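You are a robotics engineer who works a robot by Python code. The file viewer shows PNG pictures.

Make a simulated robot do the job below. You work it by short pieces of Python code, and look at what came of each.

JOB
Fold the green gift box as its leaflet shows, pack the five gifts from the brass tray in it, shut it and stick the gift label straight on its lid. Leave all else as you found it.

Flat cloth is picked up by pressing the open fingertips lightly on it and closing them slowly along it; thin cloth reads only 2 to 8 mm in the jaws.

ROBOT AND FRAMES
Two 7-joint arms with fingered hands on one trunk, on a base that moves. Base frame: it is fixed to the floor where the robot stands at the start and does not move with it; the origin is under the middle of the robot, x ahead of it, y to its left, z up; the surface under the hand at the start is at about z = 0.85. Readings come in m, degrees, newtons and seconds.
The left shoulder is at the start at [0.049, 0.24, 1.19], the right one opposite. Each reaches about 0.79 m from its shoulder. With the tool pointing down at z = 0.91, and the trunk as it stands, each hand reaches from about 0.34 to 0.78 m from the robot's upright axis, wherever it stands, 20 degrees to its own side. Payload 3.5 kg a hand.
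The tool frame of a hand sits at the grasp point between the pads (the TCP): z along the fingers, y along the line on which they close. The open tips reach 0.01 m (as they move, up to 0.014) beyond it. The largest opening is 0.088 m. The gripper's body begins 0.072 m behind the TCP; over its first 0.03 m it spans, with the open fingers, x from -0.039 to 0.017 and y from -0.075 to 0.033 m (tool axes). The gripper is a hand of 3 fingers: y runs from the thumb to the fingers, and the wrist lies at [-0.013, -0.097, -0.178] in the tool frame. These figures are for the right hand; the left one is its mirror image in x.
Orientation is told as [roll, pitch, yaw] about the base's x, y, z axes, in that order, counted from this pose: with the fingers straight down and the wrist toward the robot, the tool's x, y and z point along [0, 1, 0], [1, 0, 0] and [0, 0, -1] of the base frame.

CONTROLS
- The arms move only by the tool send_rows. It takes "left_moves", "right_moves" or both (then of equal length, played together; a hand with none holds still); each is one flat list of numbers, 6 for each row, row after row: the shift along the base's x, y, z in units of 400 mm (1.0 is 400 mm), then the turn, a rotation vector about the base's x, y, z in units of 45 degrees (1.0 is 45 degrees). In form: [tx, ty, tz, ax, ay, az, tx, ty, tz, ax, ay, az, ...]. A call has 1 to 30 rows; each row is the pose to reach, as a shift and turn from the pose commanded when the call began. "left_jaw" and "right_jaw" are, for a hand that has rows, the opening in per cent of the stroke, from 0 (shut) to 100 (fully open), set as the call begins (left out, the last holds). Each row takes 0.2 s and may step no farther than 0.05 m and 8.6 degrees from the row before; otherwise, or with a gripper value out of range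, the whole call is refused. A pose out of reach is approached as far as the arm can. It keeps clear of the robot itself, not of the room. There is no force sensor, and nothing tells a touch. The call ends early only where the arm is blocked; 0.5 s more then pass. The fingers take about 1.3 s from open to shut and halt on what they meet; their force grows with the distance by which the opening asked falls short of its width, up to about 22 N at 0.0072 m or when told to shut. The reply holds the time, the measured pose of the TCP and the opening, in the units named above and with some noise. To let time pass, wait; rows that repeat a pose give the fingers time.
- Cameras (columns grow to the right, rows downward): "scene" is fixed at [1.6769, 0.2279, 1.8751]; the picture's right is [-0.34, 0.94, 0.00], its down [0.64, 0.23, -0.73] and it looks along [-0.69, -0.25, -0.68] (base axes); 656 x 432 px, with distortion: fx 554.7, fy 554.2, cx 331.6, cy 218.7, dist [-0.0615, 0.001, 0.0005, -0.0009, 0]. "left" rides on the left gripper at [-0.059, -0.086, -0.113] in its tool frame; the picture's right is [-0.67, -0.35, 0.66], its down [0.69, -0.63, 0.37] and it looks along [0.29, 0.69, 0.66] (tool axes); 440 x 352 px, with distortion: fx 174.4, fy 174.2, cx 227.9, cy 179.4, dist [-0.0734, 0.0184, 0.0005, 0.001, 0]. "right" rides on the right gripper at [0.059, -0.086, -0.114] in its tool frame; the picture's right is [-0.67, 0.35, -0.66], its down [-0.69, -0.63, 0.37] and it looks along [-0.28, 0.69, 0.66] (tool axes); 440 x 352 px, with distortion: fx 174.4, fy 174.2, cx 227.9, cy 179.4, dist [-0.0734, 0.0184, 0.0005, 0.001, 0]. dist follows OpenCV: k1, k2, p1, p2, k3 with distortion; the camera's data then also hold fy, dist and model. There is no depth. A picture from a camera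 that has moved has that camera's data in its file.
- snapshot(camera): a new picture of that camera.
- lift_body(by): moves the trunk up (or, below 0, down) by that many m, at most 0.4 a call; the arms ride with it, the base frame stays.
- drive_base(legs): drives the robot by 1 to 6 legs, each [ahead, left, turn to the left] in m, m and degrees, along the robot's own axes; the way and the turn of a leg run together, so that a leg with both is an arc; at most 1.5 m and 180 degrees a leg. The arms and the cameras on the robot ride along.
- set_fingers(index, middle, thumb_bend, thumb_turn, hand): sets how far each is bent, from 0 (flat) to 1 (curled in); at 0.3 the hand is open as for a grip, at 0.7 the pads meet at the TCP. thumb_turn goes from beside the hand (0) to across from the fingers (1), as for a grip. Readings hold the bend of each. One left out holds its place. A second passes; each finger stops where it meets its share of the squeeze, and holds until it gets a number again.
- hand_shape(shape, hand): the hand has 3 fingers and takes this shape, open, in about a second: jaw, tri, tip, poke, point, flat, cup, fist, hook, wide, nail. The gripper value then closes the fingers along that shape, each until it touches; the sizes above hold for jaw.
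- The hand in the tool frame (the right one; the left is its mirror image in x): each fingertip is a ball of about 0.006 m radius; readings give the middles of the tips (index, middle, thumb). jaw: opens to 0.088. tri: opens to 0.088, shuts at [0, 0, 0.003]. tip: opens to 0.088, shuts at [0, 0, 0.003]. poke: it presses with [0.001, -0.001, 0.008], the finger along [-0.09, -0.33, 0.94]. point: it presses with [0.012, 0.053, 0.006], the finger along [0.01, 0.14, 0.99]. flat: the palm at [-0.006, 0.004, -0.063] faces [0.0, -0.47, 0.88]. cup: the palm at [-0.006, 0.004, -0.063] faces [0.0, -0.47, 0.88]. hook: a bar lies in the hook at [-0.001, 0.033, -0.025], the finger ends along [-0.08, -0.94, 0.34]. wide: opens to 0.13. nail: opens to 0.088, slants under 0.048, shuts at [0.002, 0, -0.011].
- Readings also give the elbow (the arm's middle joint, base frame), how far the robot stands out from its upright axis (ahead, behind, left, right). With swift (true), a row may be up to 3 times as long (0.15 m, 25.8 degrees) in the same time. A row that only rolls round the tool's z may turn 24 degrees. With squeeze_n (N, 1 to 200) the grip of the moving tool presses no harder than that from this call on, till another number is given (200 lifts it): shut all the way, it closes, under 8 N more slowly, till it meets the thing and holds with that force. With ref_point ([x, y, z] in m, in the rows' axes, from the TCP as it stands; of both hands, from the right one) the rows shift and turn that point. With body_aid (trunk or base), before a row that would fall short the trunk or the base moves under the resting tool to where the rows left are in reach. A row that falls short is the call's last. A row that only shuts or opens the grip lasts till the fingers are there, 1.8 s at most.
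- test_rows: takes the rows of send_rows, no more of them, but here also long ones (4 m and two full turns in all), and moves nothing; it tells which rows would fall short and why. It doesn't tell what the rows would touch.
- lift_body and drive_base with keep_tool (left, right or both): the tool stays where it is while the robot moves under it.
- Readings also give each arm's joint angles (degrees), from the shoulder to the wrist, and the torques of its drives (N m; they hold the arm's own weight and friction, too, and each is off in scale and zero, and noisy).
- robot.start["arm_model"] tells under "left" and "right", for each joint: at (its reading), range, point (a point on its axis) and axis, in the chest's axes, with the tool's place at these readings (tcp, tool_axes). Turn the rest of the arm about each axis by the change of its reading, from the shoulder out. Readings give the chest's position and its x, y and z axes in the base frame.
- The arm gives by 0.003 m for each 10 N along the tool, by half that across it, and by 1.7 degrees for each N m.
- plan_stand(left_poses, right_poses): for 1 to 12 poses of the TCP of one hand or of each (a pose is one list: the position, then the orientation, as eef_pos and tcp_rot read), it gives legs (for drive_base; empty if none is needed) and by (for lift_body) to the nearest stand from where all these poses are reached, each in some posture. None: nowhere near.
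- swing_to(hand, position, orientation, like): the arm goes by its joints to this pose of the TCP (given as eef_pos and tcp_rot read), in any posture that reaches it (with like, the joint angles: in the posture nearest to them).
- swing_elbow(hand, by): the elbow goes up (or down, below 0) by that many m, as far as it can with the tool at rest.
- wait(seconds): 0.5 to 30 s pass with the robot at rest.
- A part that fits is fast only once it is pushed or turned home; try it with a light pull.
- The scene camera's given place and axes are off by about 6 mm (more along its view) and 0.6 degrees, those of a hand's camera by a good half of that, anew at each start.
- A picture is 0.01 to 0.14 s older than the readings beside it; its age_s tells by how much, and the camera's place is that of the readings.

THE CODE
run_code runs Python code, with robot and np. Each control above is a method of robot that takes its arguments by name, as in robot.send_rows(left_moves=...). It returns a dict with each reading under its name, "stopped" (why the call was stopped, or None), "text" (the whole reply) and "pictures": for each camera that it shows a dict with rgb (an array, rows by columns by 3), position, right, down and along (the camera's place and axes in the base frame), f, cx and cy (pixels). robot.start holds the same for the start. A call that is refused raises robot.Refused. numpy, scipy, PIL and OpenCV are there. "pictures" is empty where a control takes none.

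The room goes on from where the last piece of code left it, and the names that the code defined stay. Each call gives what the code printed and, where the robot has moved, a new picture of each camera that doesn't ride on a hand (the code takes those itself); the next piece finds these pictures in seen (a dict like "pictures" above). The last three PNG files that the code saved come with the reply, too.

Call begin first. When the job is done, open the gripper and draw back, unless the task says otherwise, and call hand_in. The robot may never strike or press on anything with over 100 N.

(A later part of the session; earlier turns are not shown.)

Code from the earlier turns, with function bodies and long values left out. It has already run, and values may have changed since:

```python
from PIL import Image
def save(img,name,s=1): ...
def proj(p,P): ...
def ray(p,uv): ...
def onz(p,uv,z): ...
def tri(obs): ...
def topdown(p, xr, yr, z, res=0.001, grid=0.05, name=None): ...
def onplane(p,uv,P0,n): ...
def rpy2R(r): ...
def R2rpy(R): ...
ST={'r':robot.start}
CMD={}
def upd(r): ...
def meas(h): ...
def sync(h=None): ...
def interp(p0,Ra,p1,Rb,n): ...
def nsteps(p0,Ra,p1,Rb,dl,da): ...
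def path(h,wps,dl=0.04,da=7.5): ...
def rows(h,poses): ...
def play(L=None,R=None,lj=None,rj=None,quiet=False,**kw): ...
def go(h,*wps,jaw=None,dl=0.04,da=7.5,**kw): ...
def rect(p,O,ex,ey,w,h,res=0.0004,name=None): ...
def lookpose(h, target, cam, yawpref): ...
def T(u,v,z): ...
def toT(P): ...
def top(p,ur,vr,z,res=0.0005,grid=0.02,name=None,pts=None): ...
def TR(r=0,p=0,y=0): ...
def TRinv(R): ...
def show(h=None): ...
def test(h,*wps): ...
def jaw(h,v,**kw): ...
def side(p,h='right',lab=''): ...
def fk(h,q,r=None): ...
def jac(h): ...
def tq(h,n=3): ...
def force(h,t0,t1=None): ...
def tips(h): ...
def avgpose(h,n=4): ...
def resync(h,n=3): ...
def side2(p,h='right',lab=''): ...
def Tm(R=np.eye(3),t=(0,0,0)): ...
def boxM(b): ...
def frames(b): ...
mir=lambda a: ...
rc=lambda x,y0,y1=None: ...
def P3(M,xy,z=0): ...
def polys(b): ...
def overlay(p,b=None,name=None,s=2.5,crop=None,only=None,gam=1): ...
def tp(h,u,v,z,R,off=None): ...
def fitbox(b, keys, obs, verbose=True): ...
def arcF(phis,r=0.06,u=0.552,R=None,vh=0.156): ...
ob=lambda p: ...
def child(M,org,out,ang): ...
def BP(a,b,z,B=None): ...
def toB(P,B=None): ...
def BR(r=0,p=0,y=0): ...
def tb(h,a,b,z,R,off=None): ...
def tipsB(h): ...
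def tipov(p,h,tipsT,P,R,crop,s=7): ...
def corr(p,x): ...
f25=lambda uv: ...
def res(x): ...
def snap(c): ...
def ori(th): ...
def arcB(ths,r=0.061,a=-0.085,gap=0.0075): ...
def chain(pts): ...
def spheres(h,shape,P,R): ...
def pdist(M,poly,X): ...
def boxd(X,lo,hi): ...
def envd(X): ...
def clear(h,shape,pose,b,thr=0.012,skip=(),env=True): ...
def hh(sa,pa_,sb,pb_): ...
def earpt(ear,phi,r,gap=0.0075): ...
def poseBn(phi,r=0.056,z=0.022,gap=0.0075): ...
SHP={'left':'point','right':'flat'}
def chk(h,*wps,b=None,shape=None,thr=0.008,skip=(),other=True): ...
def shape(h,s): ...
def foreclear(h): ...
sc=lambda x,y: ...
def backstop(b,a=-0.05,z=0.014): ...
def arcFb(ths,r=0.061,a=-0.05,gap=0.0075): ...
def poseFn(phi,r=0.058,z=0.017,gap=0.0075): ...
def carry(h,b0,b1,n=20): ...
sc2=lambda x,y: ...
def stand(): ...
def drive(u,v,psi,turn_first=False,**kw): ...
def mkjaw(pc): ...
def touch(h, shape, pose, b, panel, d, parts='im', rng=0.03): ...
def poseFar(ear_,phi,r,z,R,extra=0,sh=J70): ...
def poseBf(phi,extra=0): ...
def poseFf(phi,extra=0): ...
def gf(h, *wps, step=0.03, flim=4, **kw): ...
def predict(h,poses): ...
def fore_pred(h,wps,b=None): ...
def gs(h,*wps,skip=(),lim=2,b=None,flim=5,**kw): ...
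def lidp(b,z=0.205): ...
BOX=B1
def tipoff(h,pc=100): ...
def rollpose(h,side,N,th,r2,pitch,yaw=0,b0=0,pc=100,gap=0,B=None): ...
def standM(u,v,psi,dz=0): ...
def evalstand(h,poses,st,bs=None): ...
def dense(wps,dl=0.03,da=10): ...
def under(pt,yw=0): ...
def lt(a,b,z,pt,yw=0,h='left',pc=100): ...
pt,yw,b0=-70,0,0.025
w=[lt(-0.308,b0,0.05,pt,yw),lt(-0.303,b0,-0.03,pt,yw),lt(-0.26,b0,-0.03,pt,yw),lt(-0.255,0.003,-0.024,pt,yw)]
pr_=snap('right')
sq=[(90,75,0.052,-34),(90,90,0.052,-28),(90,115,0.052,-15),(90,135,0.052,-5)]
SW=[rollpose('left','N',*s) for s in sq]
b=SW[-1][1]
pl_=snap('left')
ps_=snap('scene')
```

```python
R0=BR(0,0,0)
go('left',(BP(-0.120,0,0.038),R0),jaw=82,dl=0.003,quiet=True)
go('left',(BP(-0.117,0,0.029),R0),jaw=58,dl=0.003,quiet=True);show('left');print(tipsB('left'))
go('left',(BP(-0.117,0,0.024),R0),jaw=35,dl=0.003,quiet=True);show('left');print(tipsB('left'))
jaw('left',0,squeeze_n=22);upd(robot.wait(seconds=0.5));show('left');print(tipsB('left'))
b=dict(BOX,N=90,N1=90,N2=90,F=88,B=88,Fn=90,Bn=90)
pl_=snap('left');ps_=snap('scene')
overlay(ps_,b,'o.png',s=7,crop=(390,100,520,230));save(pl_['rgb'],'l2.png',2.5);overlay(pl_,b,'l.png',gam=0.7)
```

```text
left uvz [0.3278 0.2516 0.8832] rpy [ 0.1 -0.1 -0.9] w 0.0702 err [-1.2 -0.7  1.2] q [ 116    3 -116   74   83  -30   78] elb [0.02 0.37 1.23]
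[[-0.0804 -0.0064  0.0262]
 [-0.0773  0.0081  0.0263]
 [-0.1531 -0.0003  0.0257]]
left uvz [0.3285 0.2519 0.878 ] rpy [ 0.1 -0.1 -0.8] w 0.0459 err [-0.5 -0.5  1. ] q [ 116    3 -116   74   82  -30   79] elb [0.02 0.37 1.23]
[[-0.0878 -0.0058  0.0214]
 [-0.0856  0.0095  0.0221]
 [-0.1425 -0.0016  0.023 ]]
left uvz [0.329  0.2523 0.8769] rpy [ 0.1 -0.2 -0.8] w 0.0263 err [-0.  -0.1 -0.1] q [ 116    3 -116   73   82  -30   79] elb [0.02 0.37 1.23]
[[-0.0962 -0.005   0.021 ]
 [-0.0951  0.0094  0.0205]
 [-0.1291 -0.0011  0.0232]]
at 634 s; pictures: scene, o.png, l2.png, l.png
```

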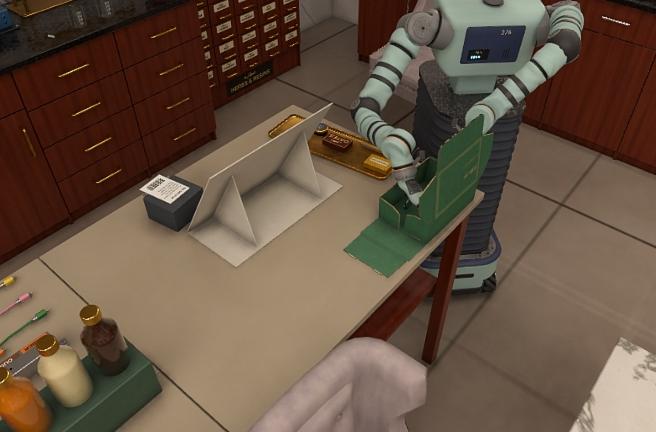

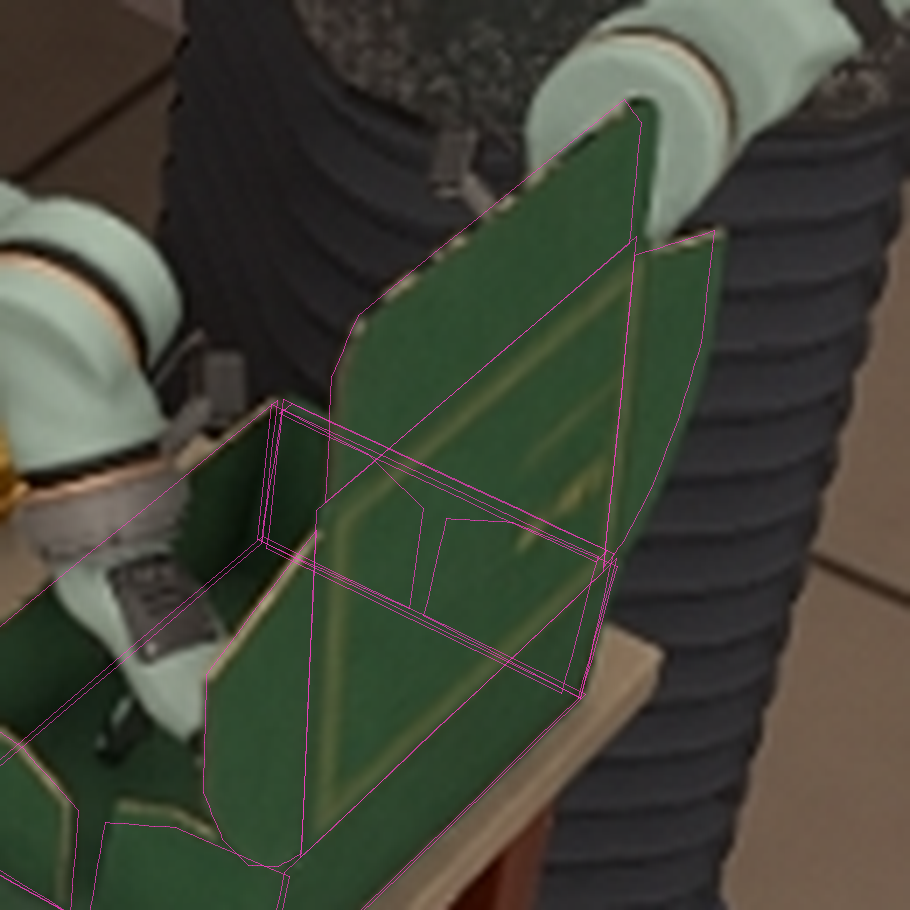

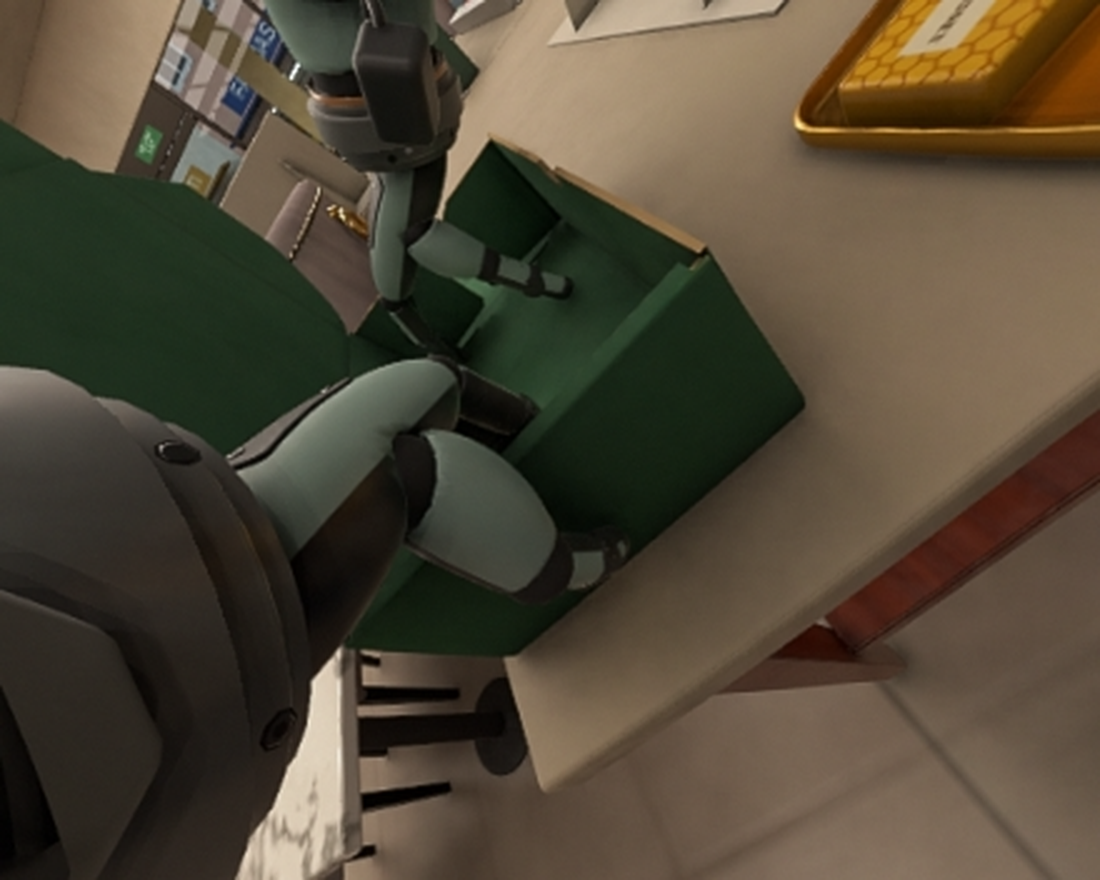

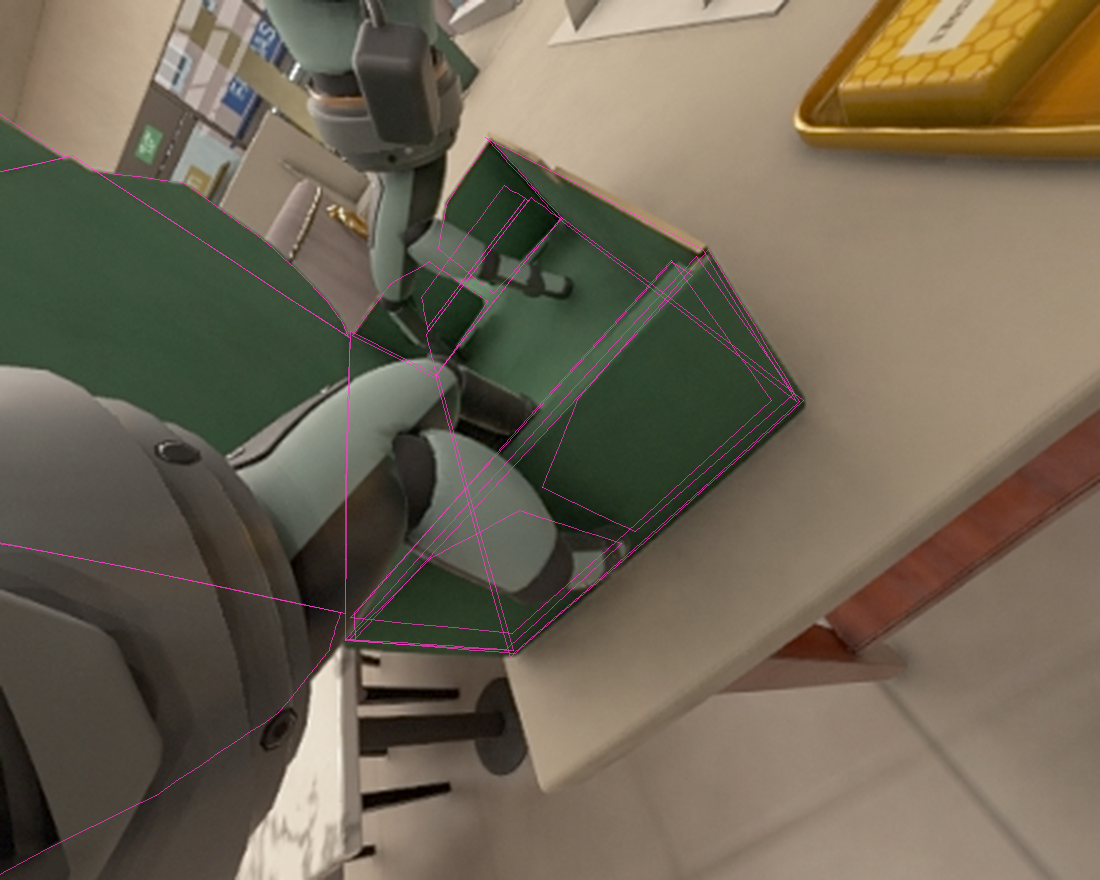

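```python
for i in range(3):
    upd(robot.wait(seconds=0.7));print(ST['r']['left_width'],ST['r']['left_bend'],tipsB('left').round(4).tolist())
print(ST['r']['text'])
```

```text
0.0255 [0.58, 0.57, 0.61, 1.0] [[-0.0976, -0.0043, 0.0209], [-0.0965, 0.0089, 0.0219], [-0.1285, -0.0018, 0.0233]]
0.0199 [0.61, 0.6, 0.62, 1.0] [[-0.1016, -0.0068, 0.0204], [-0.1007, 0.0084, 0.0208], [-0.1281, -0.0016, 0.0228]]
0.0185 [0.62, 0.62, 0.63, 1.0] [[-0.1033, -0.0065, 0.0204], [-0.1022, 0.008, 0.0199], [-0.1275, -0.002, 0.0229]]
t: 637.0
left_eef_pos: [0.3938, 0.1251, 0.8762]
left_tcp_rot: [0.1, -0.1, -20.6]
left_width: 0.0185
left_shape: jaw
left_bend: [0.62, 0.62, 0.63, 1.0]
left_fingertips: [[-0.0053, 0.0145, 0.0028], [0.0092, 0.0157, 0.0033], [-0.0007, -0.0096, 0.0003]]
left_joint angles: [115.7, 2.6, -116.2, 73.5, 81.9, -30.1, 79.0]
left_joint torques: [16.49, 6.93, 5.65, -2.82, -0.08, 0.28, -0.03]
left_elbow: [0.1462, 0.3397, 1.2271]
right_eef_pos: [0.5612, 0.0627, 0.8608]
right_tcp_rot: [-0.1, -1.1, 44.2]
right_width: 0.0839
right_shape: jaw
right_bend: [0.31, 0.3, 0.08, 0.97]
right_fingertips: [[0.0055, 0.0496, 0.0015], [-0.0082, 0.0497, 0.0024], [-0.0004, -0.0503, 0.0014]]
right_joint angles: [36.3, 41.1, -8.3, 83.7, 71.4, -81.8, 17.7]
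right_joint torques: [5.67, 5.13, 0.82, 0.64, -0.06, -0.82, 0.06]
right_elbow: [0.2655, -0.1722, 0.9748]
trunk travel left (down, up): [-0.237, 0.217]
robot x, y, heading: [-0.1134, 0.107, 25.6]
stands out: [0.659, 0.251, 0.312, 0.486]
chest position: [-0.1069, 0.1074, 1.1612]
chest axes: [[0.8964, 0.4247, -0.1265], [-0.4281, 0.9037, 0.0009], [0.1147, 0.0533, 0.992]]
at 637 s; pictures: scene
```

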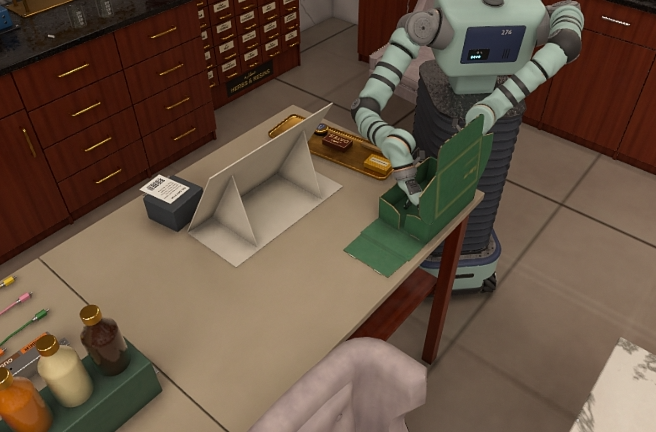

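```python
for i in range(6):
    upd(robot.wait(seconds=0.8));print(ST['r']['left_width'],ST['r']['left_bend'],tipsB('left').round(4).tolist())
```

```text
0.0109 [0.67, 0.67, 0.66, 1.0] [[-0.1076, -0.006, 0.0209], [-0.1069, 0.0086, 0.0219], [-0.1243, -0.0019, 0.0243]]
0.0109 [0.67, 0.67, 0.66, 1.0] [[-0.1076, -0.0059, 0.0209], [-0.1069, 0.0087, 0.0219], [-0.1243, -0.0018, 0.0243]]
0.0108 [0.67, 0.67, 0.66, 1.0] [[-0.1076, -0.0059, 0.0209], [-0.1069, 0.0076, 0.0222], [-0.1243, -0.0018, 0.0243]]
0.0108 [0.67, 0.67, 0.66, 1.0] [[-0.1076, -0.0058, 0.0209], [-0.1069, 0.0077, 0.0222], [-0.1243, -0.0017, 0.0243]]
0.0108 [0.67, 0.67, 0.66, 1.0] [[-0.1076, -0.0058, 0.0209], [-0.1069, 0.0077, 0.0222], [-0.1243, -0.0017, 0.0243]]
0.0108 [0.67, 0.67, 0.66, 1.0] [[-0.1076, -0.0058, 0.0209], [-0.1069, 0.0077, 0.0222], [-0.1243, -0.0017, 0.0243]]
at 644 s; pictures: scene
```

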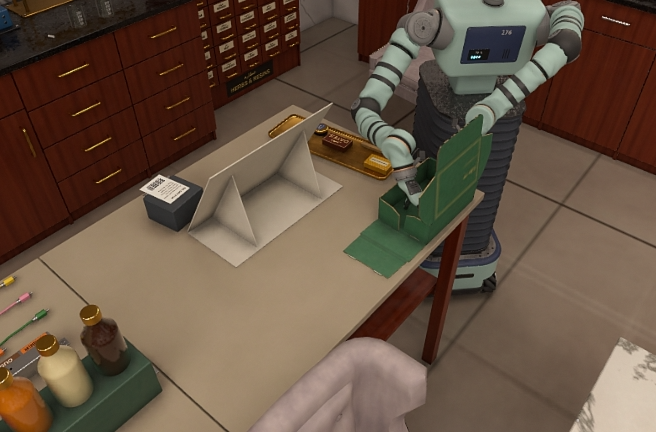

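```python
BOX.update(N=90,N1=90,N2=90,F=88,B=87.5,Fn=90,Bn=90)
jaw('left',100,squeeze_n=200);upd(robot.wait(seconds=1.0));show('left')
pl_=snap('left');ps_=snap('scene')
overlay(ps_,BOX,'o.png',s=10,crop=(400,140,480,220),gam=0.7);save(ps_['rgb'][140:220,400:480],'o2.png',10);save(pl_['rgb'],'l2.png',2.5)
```

```text
left uvz [0.3277 0.2501 0.8767] rpy [ 0.1  0.  -0.9] w 0.0829 err [-1.4 -2.3 -0.3] q [ 116    3 -116   74   82  -30   79] elb [0.02 0.37 1.23]
at 651 s; pictures: scene, o.png, o2.png, l2.png
```

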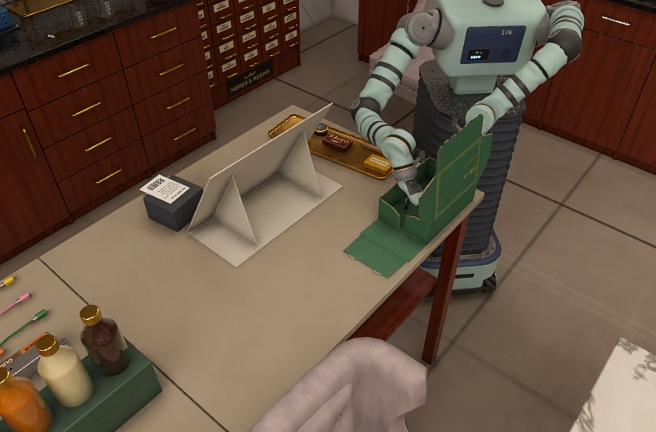

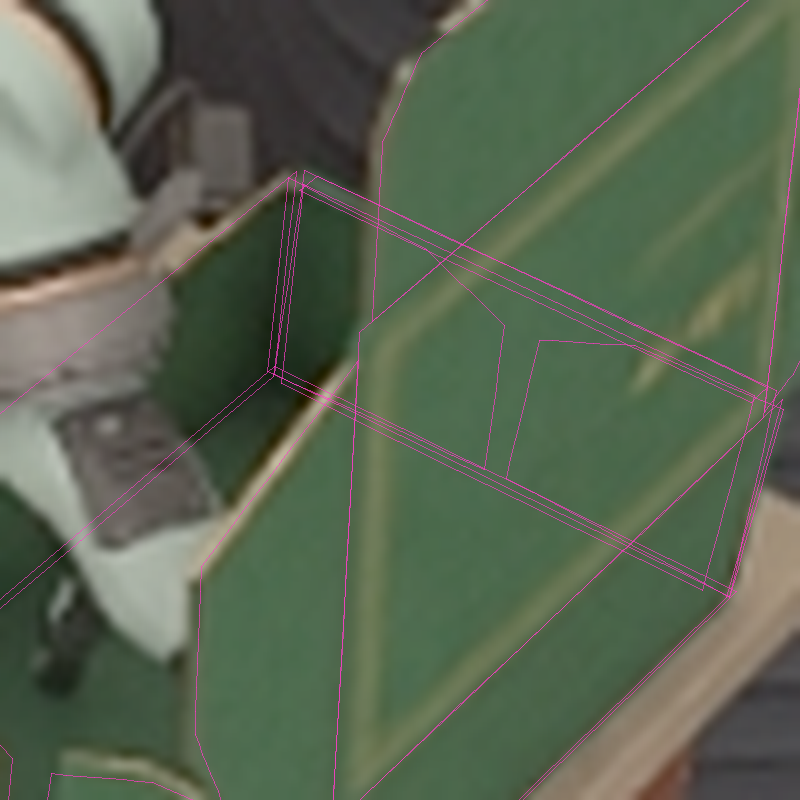

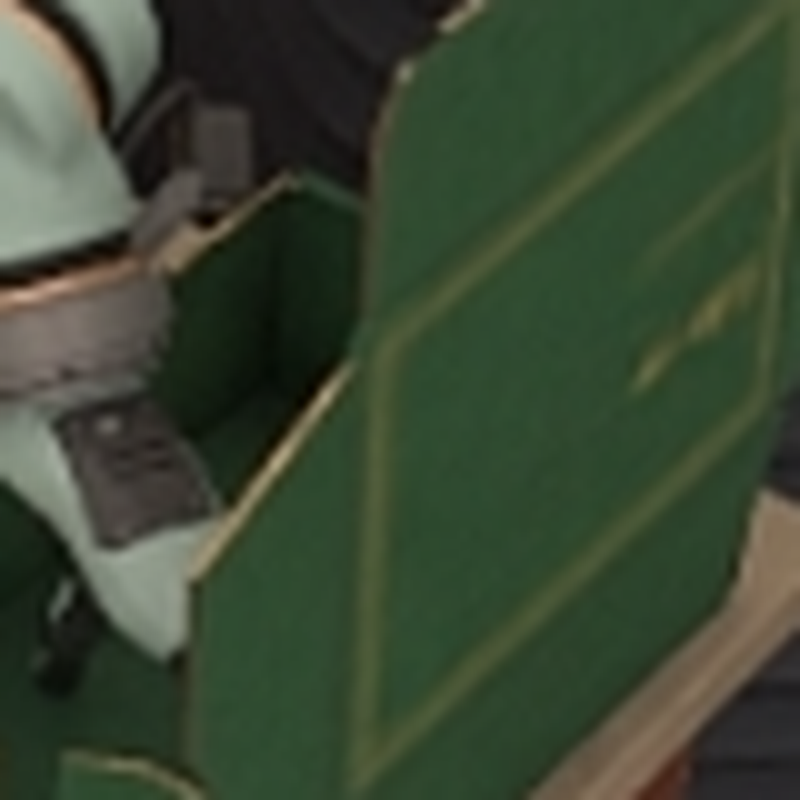

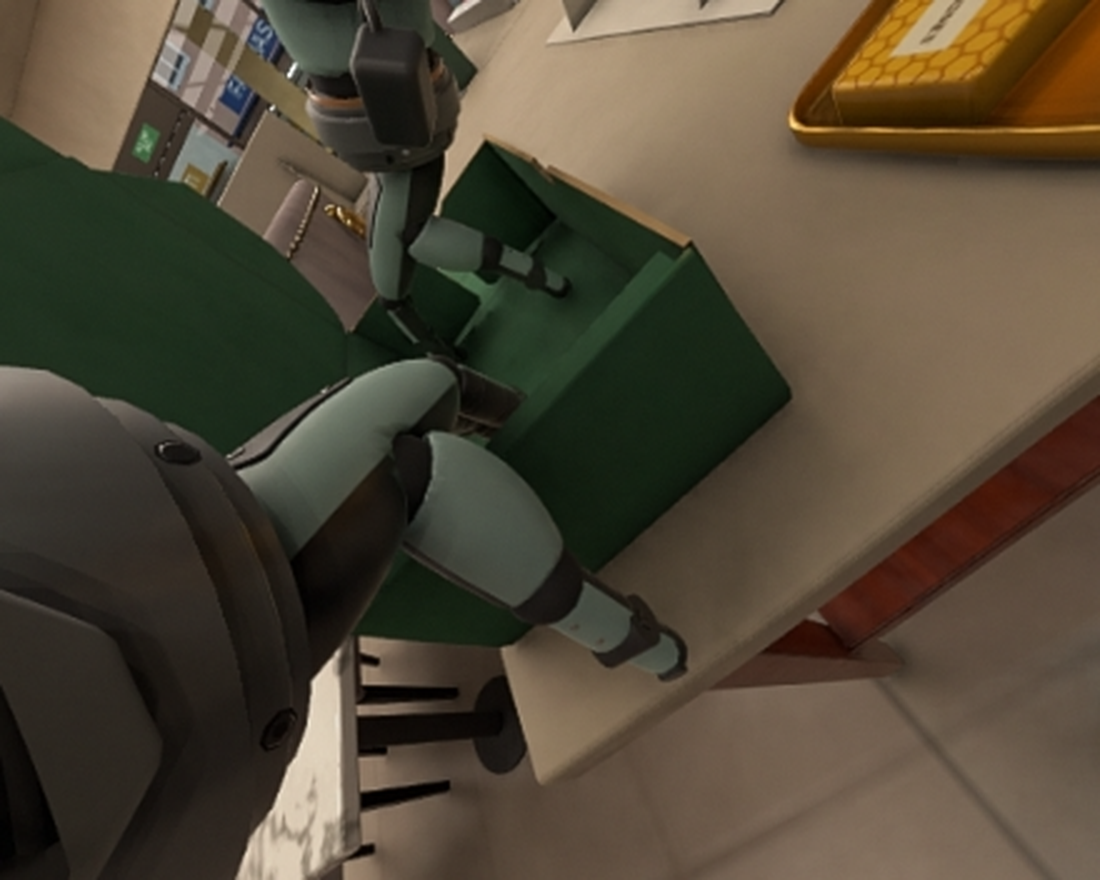

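```python
def bpose(b,a,b_,z,r=0,p=0,y=0): return (BP(a,b_,z,b),TR(r,p,y+b['yaw']))
def lerpb(b0,b1,t):
    b=dict(b0);b.update({k:b0[k]+(b1[k]-b0[k])*t for k in ('u','v','z','yaw')});return b
for tgt in [dict(u=0.40,v=0.24,yaw=125),dict(u=0.39,v=0.25,yaw=135)]:
  b1=dict(BOX,**tgt);bs=[lerpb(BOX,b1,t) for t in np.linspace(0,1,20)]
  P=[bpose(b,-0.117,-0.025,0.05) for b in bs]
  print([ (round(b['yaw']),clear('right','shut',p,b,0.02,skip=('N','N1','N2','Fn','Bn'))) for p,b in list(zip(P,bs))[::4]+[(P[-1],bs[-1])]])
  for st in [(-0.143,0.062,45,0),(-0.1,0.0,45,0),(-0.143,0.062,45,0.08),(-0.1,0.06,60,0.08)]:
    print(tgt,st,*evalstand('right',P,st,bs))
p=snap('scene')
for px in [(612,343),(570,428)]:
    for z in (0.75,0.85): print(px,z,toT(onz(p,*px,z)).round(2) if True else 0)
```

```text
[(-1, []), (26, []), (52, []), (79, []), (105, []), (125, [])]
{'u': 0.4, 'v': 0.24, 'yaw': 125} (-0.143, 0.062, 45, 0) [ 77.  25. 135.  10.  39.   1.  55.] {'tray': 2, 'table': 36, 'leaf': 22, 'Dn': -5} [0.15 0.02 0.88] [ 0.33 -0.09  1.01]
{'u': 0.4, 'v': 0.24, 'yaw': 125} (-0.1, 0.0, 45, 0) [ 85.  16. 130.  12.  45.   3.  52.] {'tray': -33, 'table': 6, 'leaf': 15, 'Dn': 10} [0.16 0.01 0.9 ] [ 0.36 -0.12  1.  ]
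{'u': 0.4, 'v': 0.24, 'yaw': 125} (-0.143, 0.062, 45, 0.08) [ 71.  30. 127.  17.  40.  29.  66.] {'leaf': 10, 'Dn': 13} [ 0.14 -0.02  0.95] [ 0.33 -0.1   1.1 ]
{'u': 0.4, 'v': 0.24, 'yaw': 125} (-0.1, 0.06, 60, 0.08) [ 32.  30. 134.   2.  29.  19.  57.] {'tray': 43, 'leaf': -20, 'Dn': 45} [ 0.16 -0.02  0.94] [ 0.4  -0.15  1.17]
[(-1, []), (28, []), (56, []), (85, []), (114, []), (135, [])]
{'u': 0.39, 'v': 0.25, 'yaw': 135} (-0.143, 0.062, 45, 0) [ 78.  25. 136.  10.  36.   1.  55.] {'tray': 0, 'table': 36, 'leaf': 30, 'Dn': -22, 'L': 37, 'K': 44} [0.15 0.02 0.88] [ 0.34 -0.05  1.03]
{'u': 0.39, 'v': 0.25, 'yaw': 135} (-0.1, 0.0, 45, 0) [ 86.  16. 130.  12.  42.   3.  52.] {'tray': -32, 'table': 7, 'leaf': 23, 'Dn': -8} [0.16 0.01 0.9 ] [ 0.37 -0.08  1.02]
{'u': 0.39, 'v': 0.25, 'yaw': 135} (-0.143, 0.062, 45, 0.08) [ 72.  30. 124.  17.  37.  29.  66.] {'leaf': 17, 'Dn': 1, 'L': 42, 'K': 46} [ 0.14 -0.02  0.95] [ 0.34 -0.05  1.11]
{'u': 0.39, 'v': 0.25, 'yaw': 135} (-0.1, 0.06, 60, 0.08) [ 35.  30. 128.   2.  27.  19.  57.] {'tray': 44, 'leaf': -13, 'Dn': 31} [ 0.16 -0.02  0.94] [ 0.41 -0.11  1.15]
Traceback (most recent call last):
  File "code103", line 12, in <module>
    for z in (0.75,0.85): print(px,z,toT(onz(p,*px,z)).round(2) if True else 0)
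                                         ~~~^^^^^^^^^
TypeError: onz() takes 3 positional arguments but 4 were given
at 653 s; pictures: none, as the robot has not moved
```

```python
from PIL import ImageDraw
p=snap('scene')
for px in [(612,343),(570,428),(655,362)]:
    for z in (0.75,0.85): print(px,z,toT(onz(p,px,z)).round(2))
im=Image.fromarray(p['rgb']).resize((1312,864),Image.LANCZOS);d=ImageDraw.Draw(im)
for c,col in (((0.38,0.86),'red'),((0.03,0.74),'yellow'),(stand()[:2],'cyan')):
    X=np.array([T(c[0]+0.3*np.cos(t),c[1]+0.3*np.sin(t),0.0) for t in np.linspace(0,2*np.pi,40)])
    q=np.array([proj(p,x) for x in X]).reshape(-1,2)*2;d.line([tuple(x) for x in q],fill=col)
im.save('o.png')
```

```text
(612, 343) 0.75 [0.47 0.82 0.75]
(612, 343) 0.85 [0.56 0.82 0.85]
(570, 428) 0.75 [0.74 0.83 0.75]
(570, 428) 0.85 [0.81 0.82 0.85]
(655, 362) 0.75 [0.45 0.92 0.75]
(655, 362) 0.85 [0.55 0.91 0.85]
at 655 s; pictures: o.png
```

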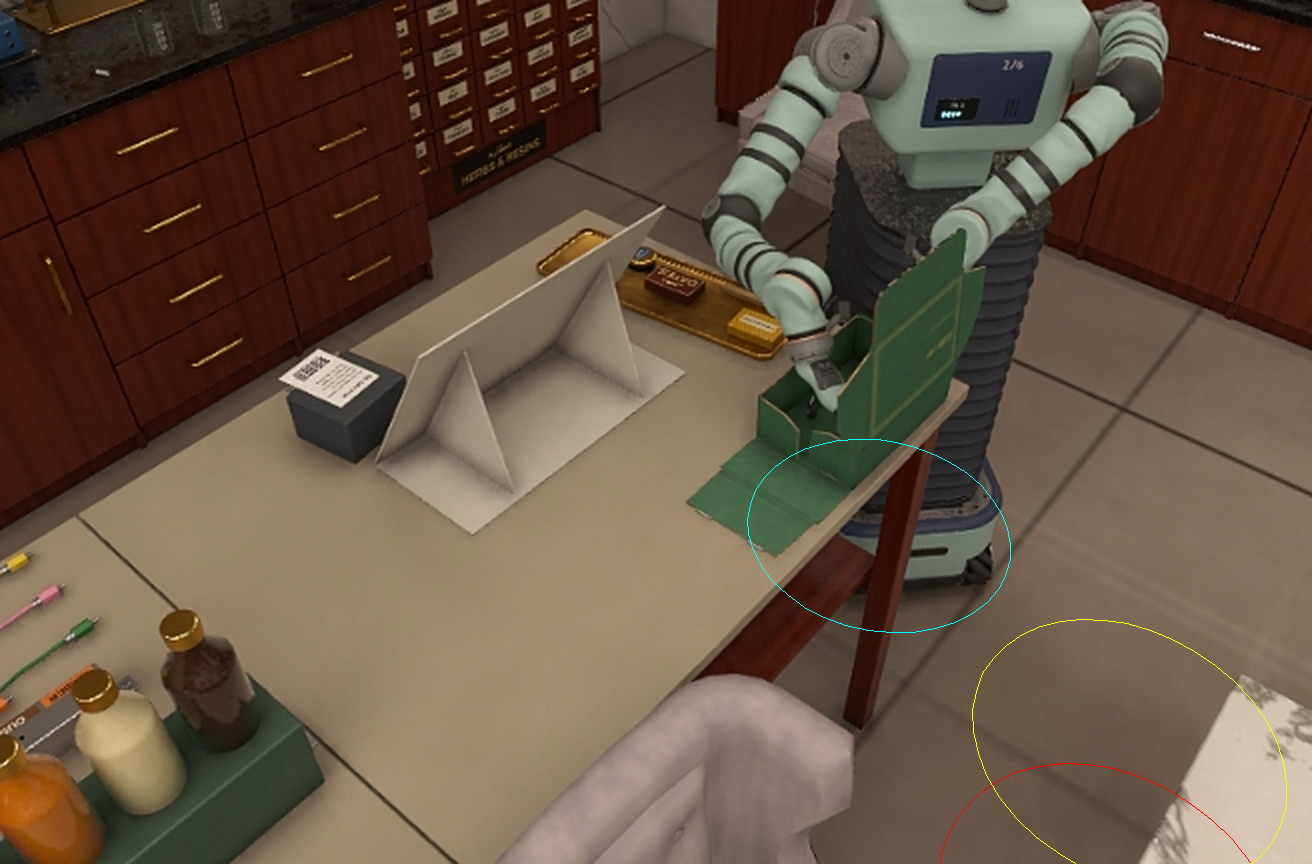

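```python
w=[(BP(0.06,0,0.03),BR(0,0,65)),(BP(0.05,-0.005,0.12),BR(0,0,65)),(BP(0.0,-0.2,0.2),BR(0,0,55))]
print(chk('right',*w),fore_pred('right',w))
gs('right',*w,skip=('base','table'))
gs('left',(BP(-0.117,-0.02,0.045),BR(0,0,0)))
b1=dict(BOX,u=0.42,v=0.25,yaw=48);bs=[lerpb(BOX,b1,t) for t in np.linspace(0,1,12)]
P=[bpose(b,-0.117,-0.02,0.045) for b in bs]
print([ (round(b['yaw']),clear('left','shut',p,b,0.02,skip=('N','N1','N2','Fn','Bn')),hh('shut',p,'jaw',CMD['right'])[0]) for p,b in list(zip(P,bs))[::2]+[(P[-1],bs[-1])]])
print(evalstand('left',P,stand()+(0,),bs))
```

```text
{('i', 'base'): 8, ('m', 'base'): 7} ({}, array([ 0.29, -0.25,  1.07]), array([   8.,   72.,   29.,  120.,  111., -107.,   49.]))
right uvz [0.442  0.0507 1.0534] rpy [ 0.2 -0.1 54.4] w 0.0796 err [-0.8  0.2  0.4] q [   8   72   29  120  111 -107   49] elb [ 0.29 -0.25  1.07]
near left {} fore {'Dn': 29} [0.02 0.36 1.24]
left uvz [0.3272 0.2306 0.8987] rpy [ 0.2 -0.  -0.9] w 0.0829 err [-1.5 -1.8  0.7] q [ 119    2 -114   76   85  -33   80] elb [0.02 0.36 1.24]
[(-1, [], np.float64(0.18)), (8, [], np.float64(0.171)), (17, [], np.float64(0.151)), (26, [], np.float64(0.125)), (35, [], np.float64(0.099)), (44, [], np.float64(0.072)), (48, [], np.float64(0.058))]
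(array([45., -7., 33., 31., 46., 88., 54.]), {'Dn': 26}, array([0.02, 0.36, 1.24]), array([0.04, 0.21, 1.17]))
at 661 s; pictures: scene
```

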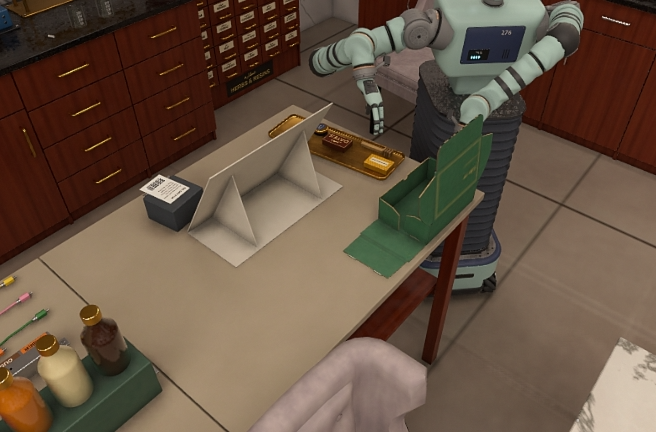

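```python
jaw('left',0,squeeze_n=20);upd(robot.wait(seconds=0.8));print(ST['r']['left_width'])
b1=dict(BOX,u=0.425,v=0.245,yaw=35)
P=carry('left',BOX,b1,16)
print(fore_pred('left',P,b1))
go('left',*P)
BOX.update(b1)
pl_=snap('left');ps_=snap('scene')
overlay(ps_,BOX,'o.png',s=4,crop=(260,70,560,340));overlay(pl_,BOX,'l.png',gam=0.7)
```

```text
0.0037
({'L': 15, 'Dn': -20, 'K': 20}, array([0.04, 0.25, 1.22]), array([ 126.,  -19., -113.,   57.,  107.,  -62.,  116.]))
left uvz [0.3358 0.1671 0.898 ] rpy [-0.4  0.1 30.8] w 0.0038 err [-4.8  5.6  0. ] q [ 99 -12 -84  62  76 -88 114] elb [0.03 0.32 1.14]
at 673 s; pictures: scene, o.png, l.png
```

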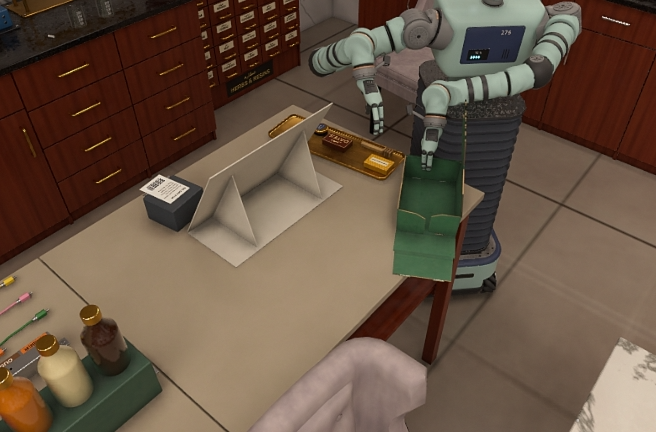

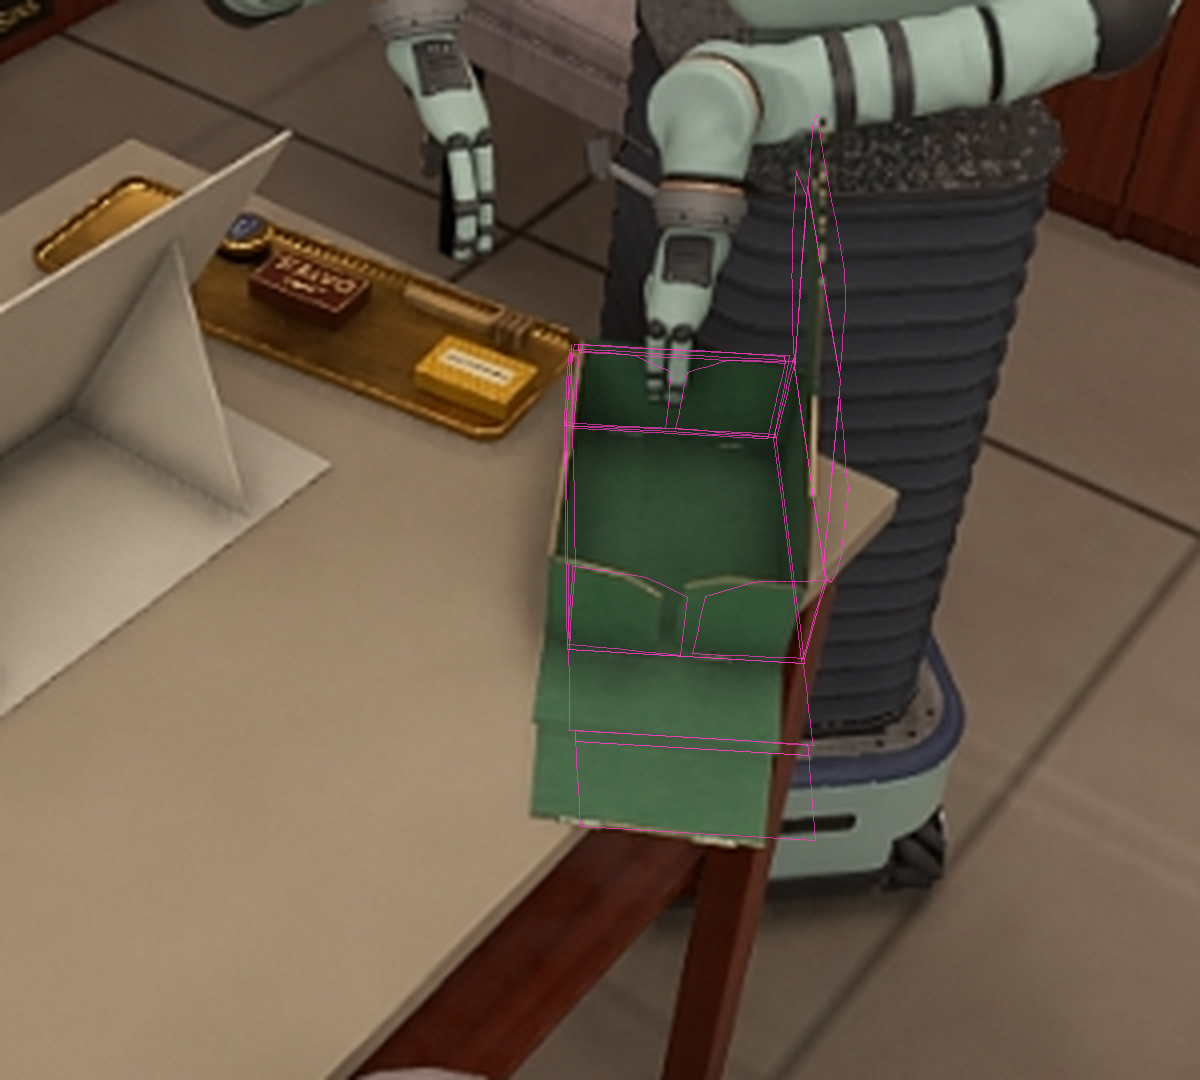

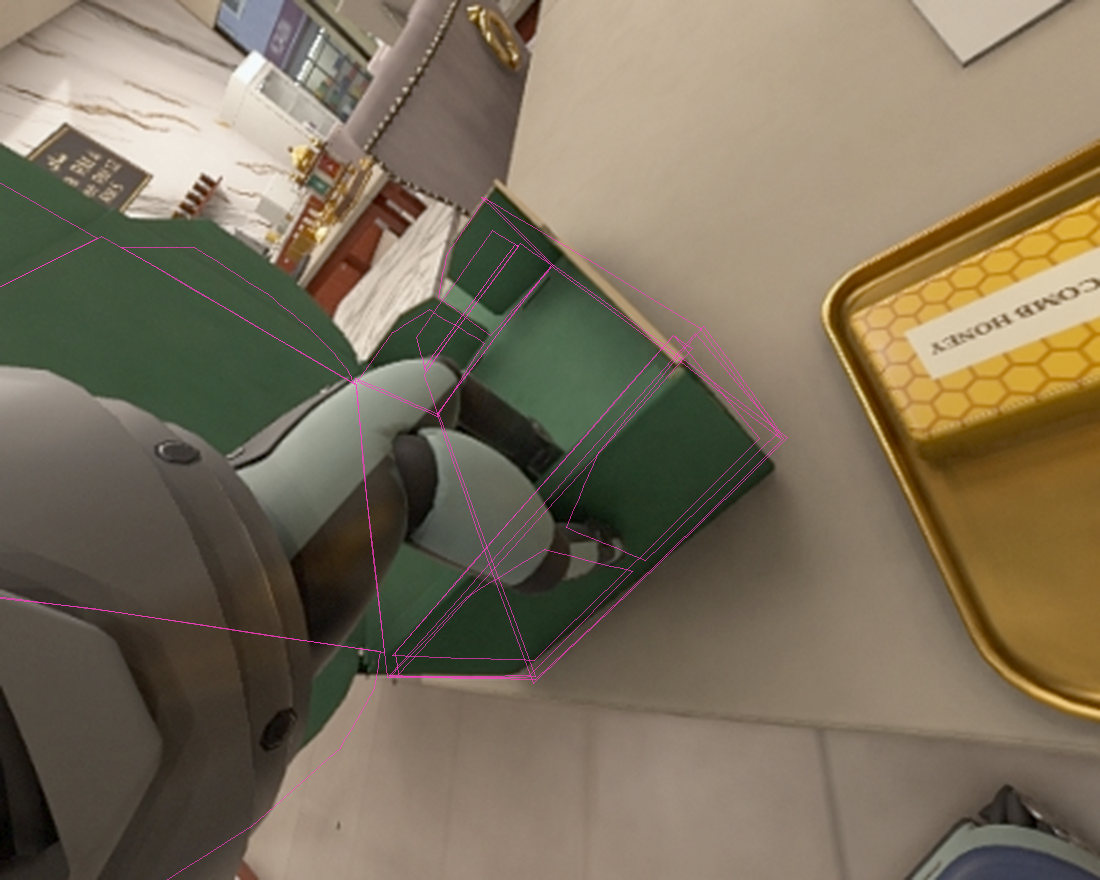

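```python
jaw('left',70,squeeze_n=200);upd(robot.wait(seconds=0.6));SHP['left']=mkjaw(70);sync('left')
ps_=snap('scene')
A=np.mean([snap('scene')['rgb'].astype(float) for i in range(4)],0)
save((255*(A[140:290,385:475]/255)**0.7).astype(np.uint8),'o2.png',7)
```

```text
at 680 s; pictures: scene, o2.png
```

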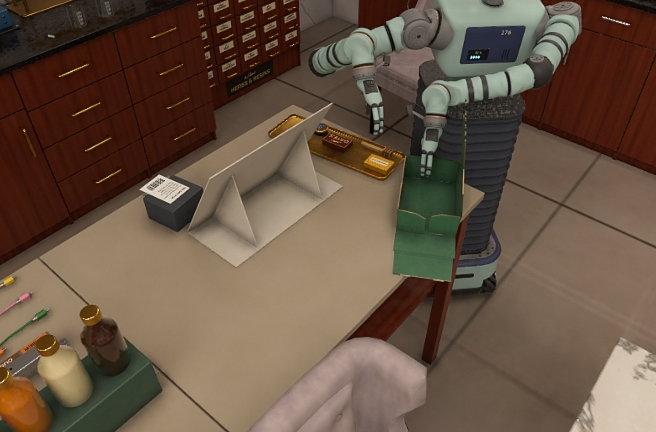

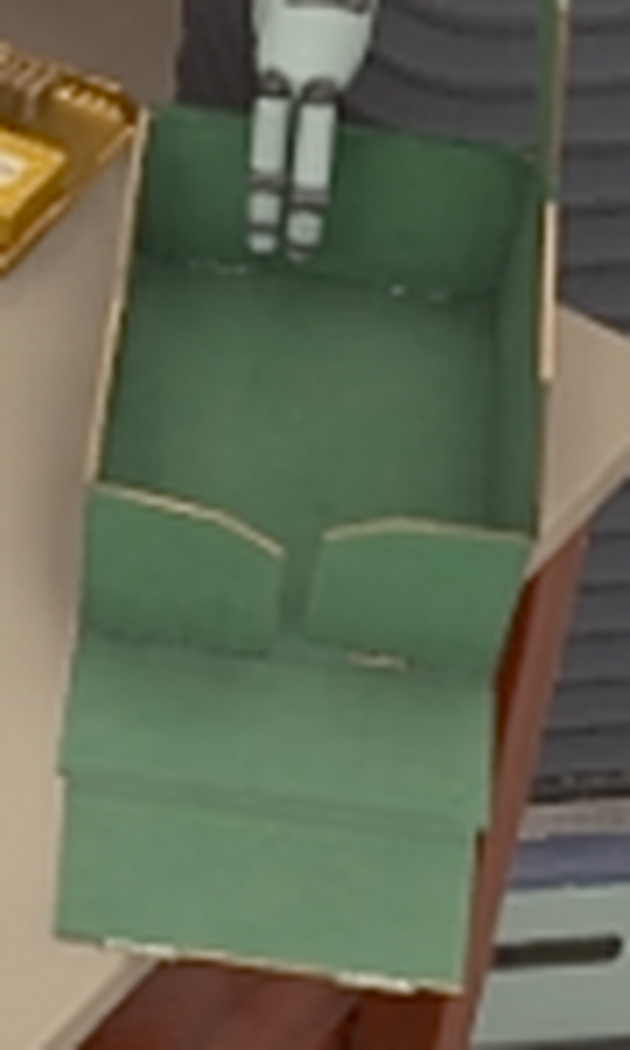

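```python
def cp(x,y,o=(385,140),s=7): return (o[0]+x/s,o[1]+y/s)
obs=[(ps_,'X2',(0.072,-0.0715),cp(55,936),1),(ps_,'X2',(0.072,0.0715),cp(463,984),1),(ps_,'X',(0.075,-0.0775),cp(57,772),1),(ps_,'X',(0.075,0.0775),cp(488,828),1),(ps_,'F',(0.074,-0.119),cp(147,108),1),(ps_,'F',(0.074,0.119),cp(92,485),1)]
BOX.update(fitbox(BOX,['u','v','yaw'],obs))
pl,Rl=CMD['left']
w=[(pl+[0,0,0.06],Rl),(T(0.2,0.22,1.0),TR(0,-15,20)),(T(0.08,0.36,1.03),TR(0,-30,25))]
for k in (1,2,3):print(chk('left',*w[:k]),fore_pred('left',w[:k]))
test('left',*w)
```

```text
{'u': np.float64(0.4278), 'v': np.float64(0.2428), 'yaw': np.float64(29.3435)} res [-0.1 -0.2  0.1  0.9  0.5 -0.3 -0.3 -0.3 -0.2 -0.  -0.1 -0.2]
{} ({'Dn': 36}, array([0.04, 0.33, 1.17]), array([105.,  -9., -78.,  66.,  83., -94., 115.]))
{('palm', 'Dn'): -1, ('m', 'Dn'): -8, ('i', 'Dn'): -7} ({'Dn': 36}, array([-0.02,  0.45,  1.22]), array([ 106.,   19.,  -84.,  122.,   74., -107.,  141.]))
{('palm', 'Dn'): -1, ('m', 'Dn'): -8, ('i', 'Dn'): -7} ({'Dn': 36}, array([-0.17,  0.56,  1.23]), array([  99.,   54.,  -94.,  156.,   53., -115.,  149.]))
left hand would fall short: row 5 (row 5: joint 4, 7 at its end (1 is at the shoulder); short by 0.071 m and 6.0 degrees; the last pose is in reach with the trunk moved by 0.1 m; with body_aid the robot looks for a place from which the rows are in reach)
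at 683 s; pictures: scene
```

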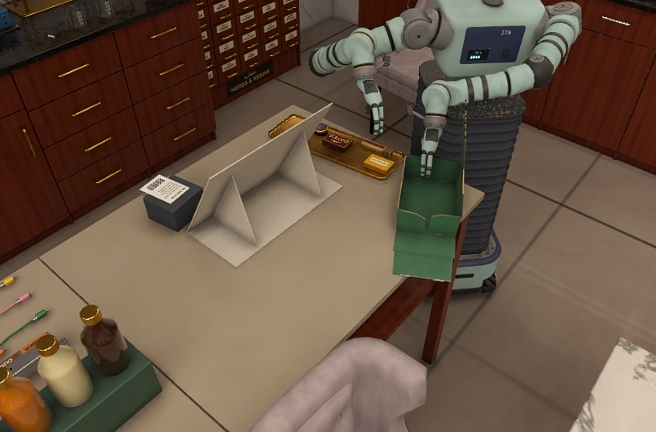

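```python
w=[(pl+[0,0,0.06],Rl),(T(0.21,0.12,0.97),TR(0,-10,15)),(T(0.16,0.25,0.96),TR(0,-15,15)),(T(0.1,0.42,0.96),TR(0,-20,30)),(T(0.04,0.55,0.98),TR(0,-20,45))]
print(chk('left',*w),fore_pred('left',w))
r=test('left',*w)
if 'every row' in r['text']:
    gs('left',*w)
    upd(robot.lift_body(by=0.07));sync();show()
b1=dict(BOX,u=0.39,v=0.245,yaw=112);bs=[lerpb(BOX,b1,t) for t in np.linspace(0,1,20)]
P=[bpose(b,-0.117,-0.025,0.045) for b in bs]
print([ (round(b['yaw']),clear('right','shut',p,b,0.02,skip=('N','N1','N2','Fn','Bn'))) for p,b in list(zip(P,bs))[::4]+[(P[-1],bs[-1])]])
print(evalstand('right',P,stand()+(0,),bs))
w=[bpose(BOX,-0.117,-0.025,0.13),P[0]]
print(chk('right',*w),fore_pred('right',w));test('right',*w,*P[4::5])
```

```text
{} ({'Dn': 36}, array([-0.32,  0.56,  1.23]), array([  94.,   81., -100.,  139.,   42.,  -79.,  127.]))
every row is in reach
near left {} fore {'Dn': 36} [-0.32  0.56  1.23]
left uvz [0.0378 0.5515 0.9804] rpy [  0.3 -20.1  45. ] w 0.0602 err [-2.2  1.5  0.4] q [  94   80 -101  138   42  -79  128] elb [-0.31  0.56  1.24]
left uvz [0.0403 0.5506 1.0509] rpy [  0.4 -20.2  45. ] w 0.0602 err [0. 0. 0.] q [ 54  73 -56 134  49 -87 107] elb [-0.35  0.55  1.2 ]
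right uvz [0.4428 0.0516 1.1253] rpy [ 0.1  0.1 53.8] w 0.0796 err [0. 0. 0.] q [ -8  94  23 115 109 -74  39] elb [ 0.27 -0.29  1.26]
[(29, []), (47, []), (64, []), (82, []), (99, []), (112, [])]
(array([85., 65., 98., 18., 34., 65., 68.]), {'leaf': 14, 'Dn': 49}, array([ 0.29, -0.18,  1.08]), array([ 0.33, -0.16,  1.15]))
{} ({}, array([ 0.3 , -0.18,  1.1 ]), array([ 27.,  62., -45., 126.,  51., -96., 108.]))
every row is in reach
at 694 s; pictures: scene
```

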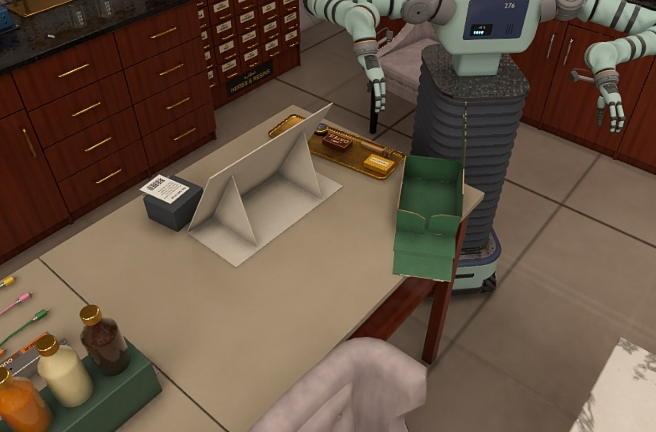

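```python
jaw('right',70);SHP['right']=mkjaw(70)
gs('right',*w)
jaw('right',0,squeeze_n=15);upd(robot.wait(seconds=1.0));print(ST['r']['right_width']);SHP['right']='shut'
bA=dict(BOX,u=0.412,v=0.262,yaw=48);bB=dict(BOX,u=0.395,v=0.262,yaw=78)
go('right',*carry('right',BOX,bA,8),quiet=True);BOX.update(bA)
go('right',*carry('right',BOX,bB,12));BOX.update(bB);print(foreclear('right'))
pr_=snap('right');ps_=snap('scene')
overlay(ps_,BOX,'o.png',s=4,crop=(260,70,560,340));overlay(pr_,BOX,'r.png',gam=0.7)
```

```text
right uvz [0.3394 0.1616 0.8972] rpy [-0.2  0.1 29.6] w 0.0634 err [ 1.3 -2.1 -0.8] q [ 26  62 -44 125  51 -96 107] elb [ 0.31 -0.18  1.1 ]
0.0016
right uvz [0.3947 0.1412 0.8988] rpy [ 0.2  0.2 77.8] w 0.0022 err [-0.4 -1.2  0.8] q [ 33  80 -53 109  80 -37  17] elb [ 0.32 -0.21  1.18]
{}
at 710 s; pictures: scene, o.png, r.png
```

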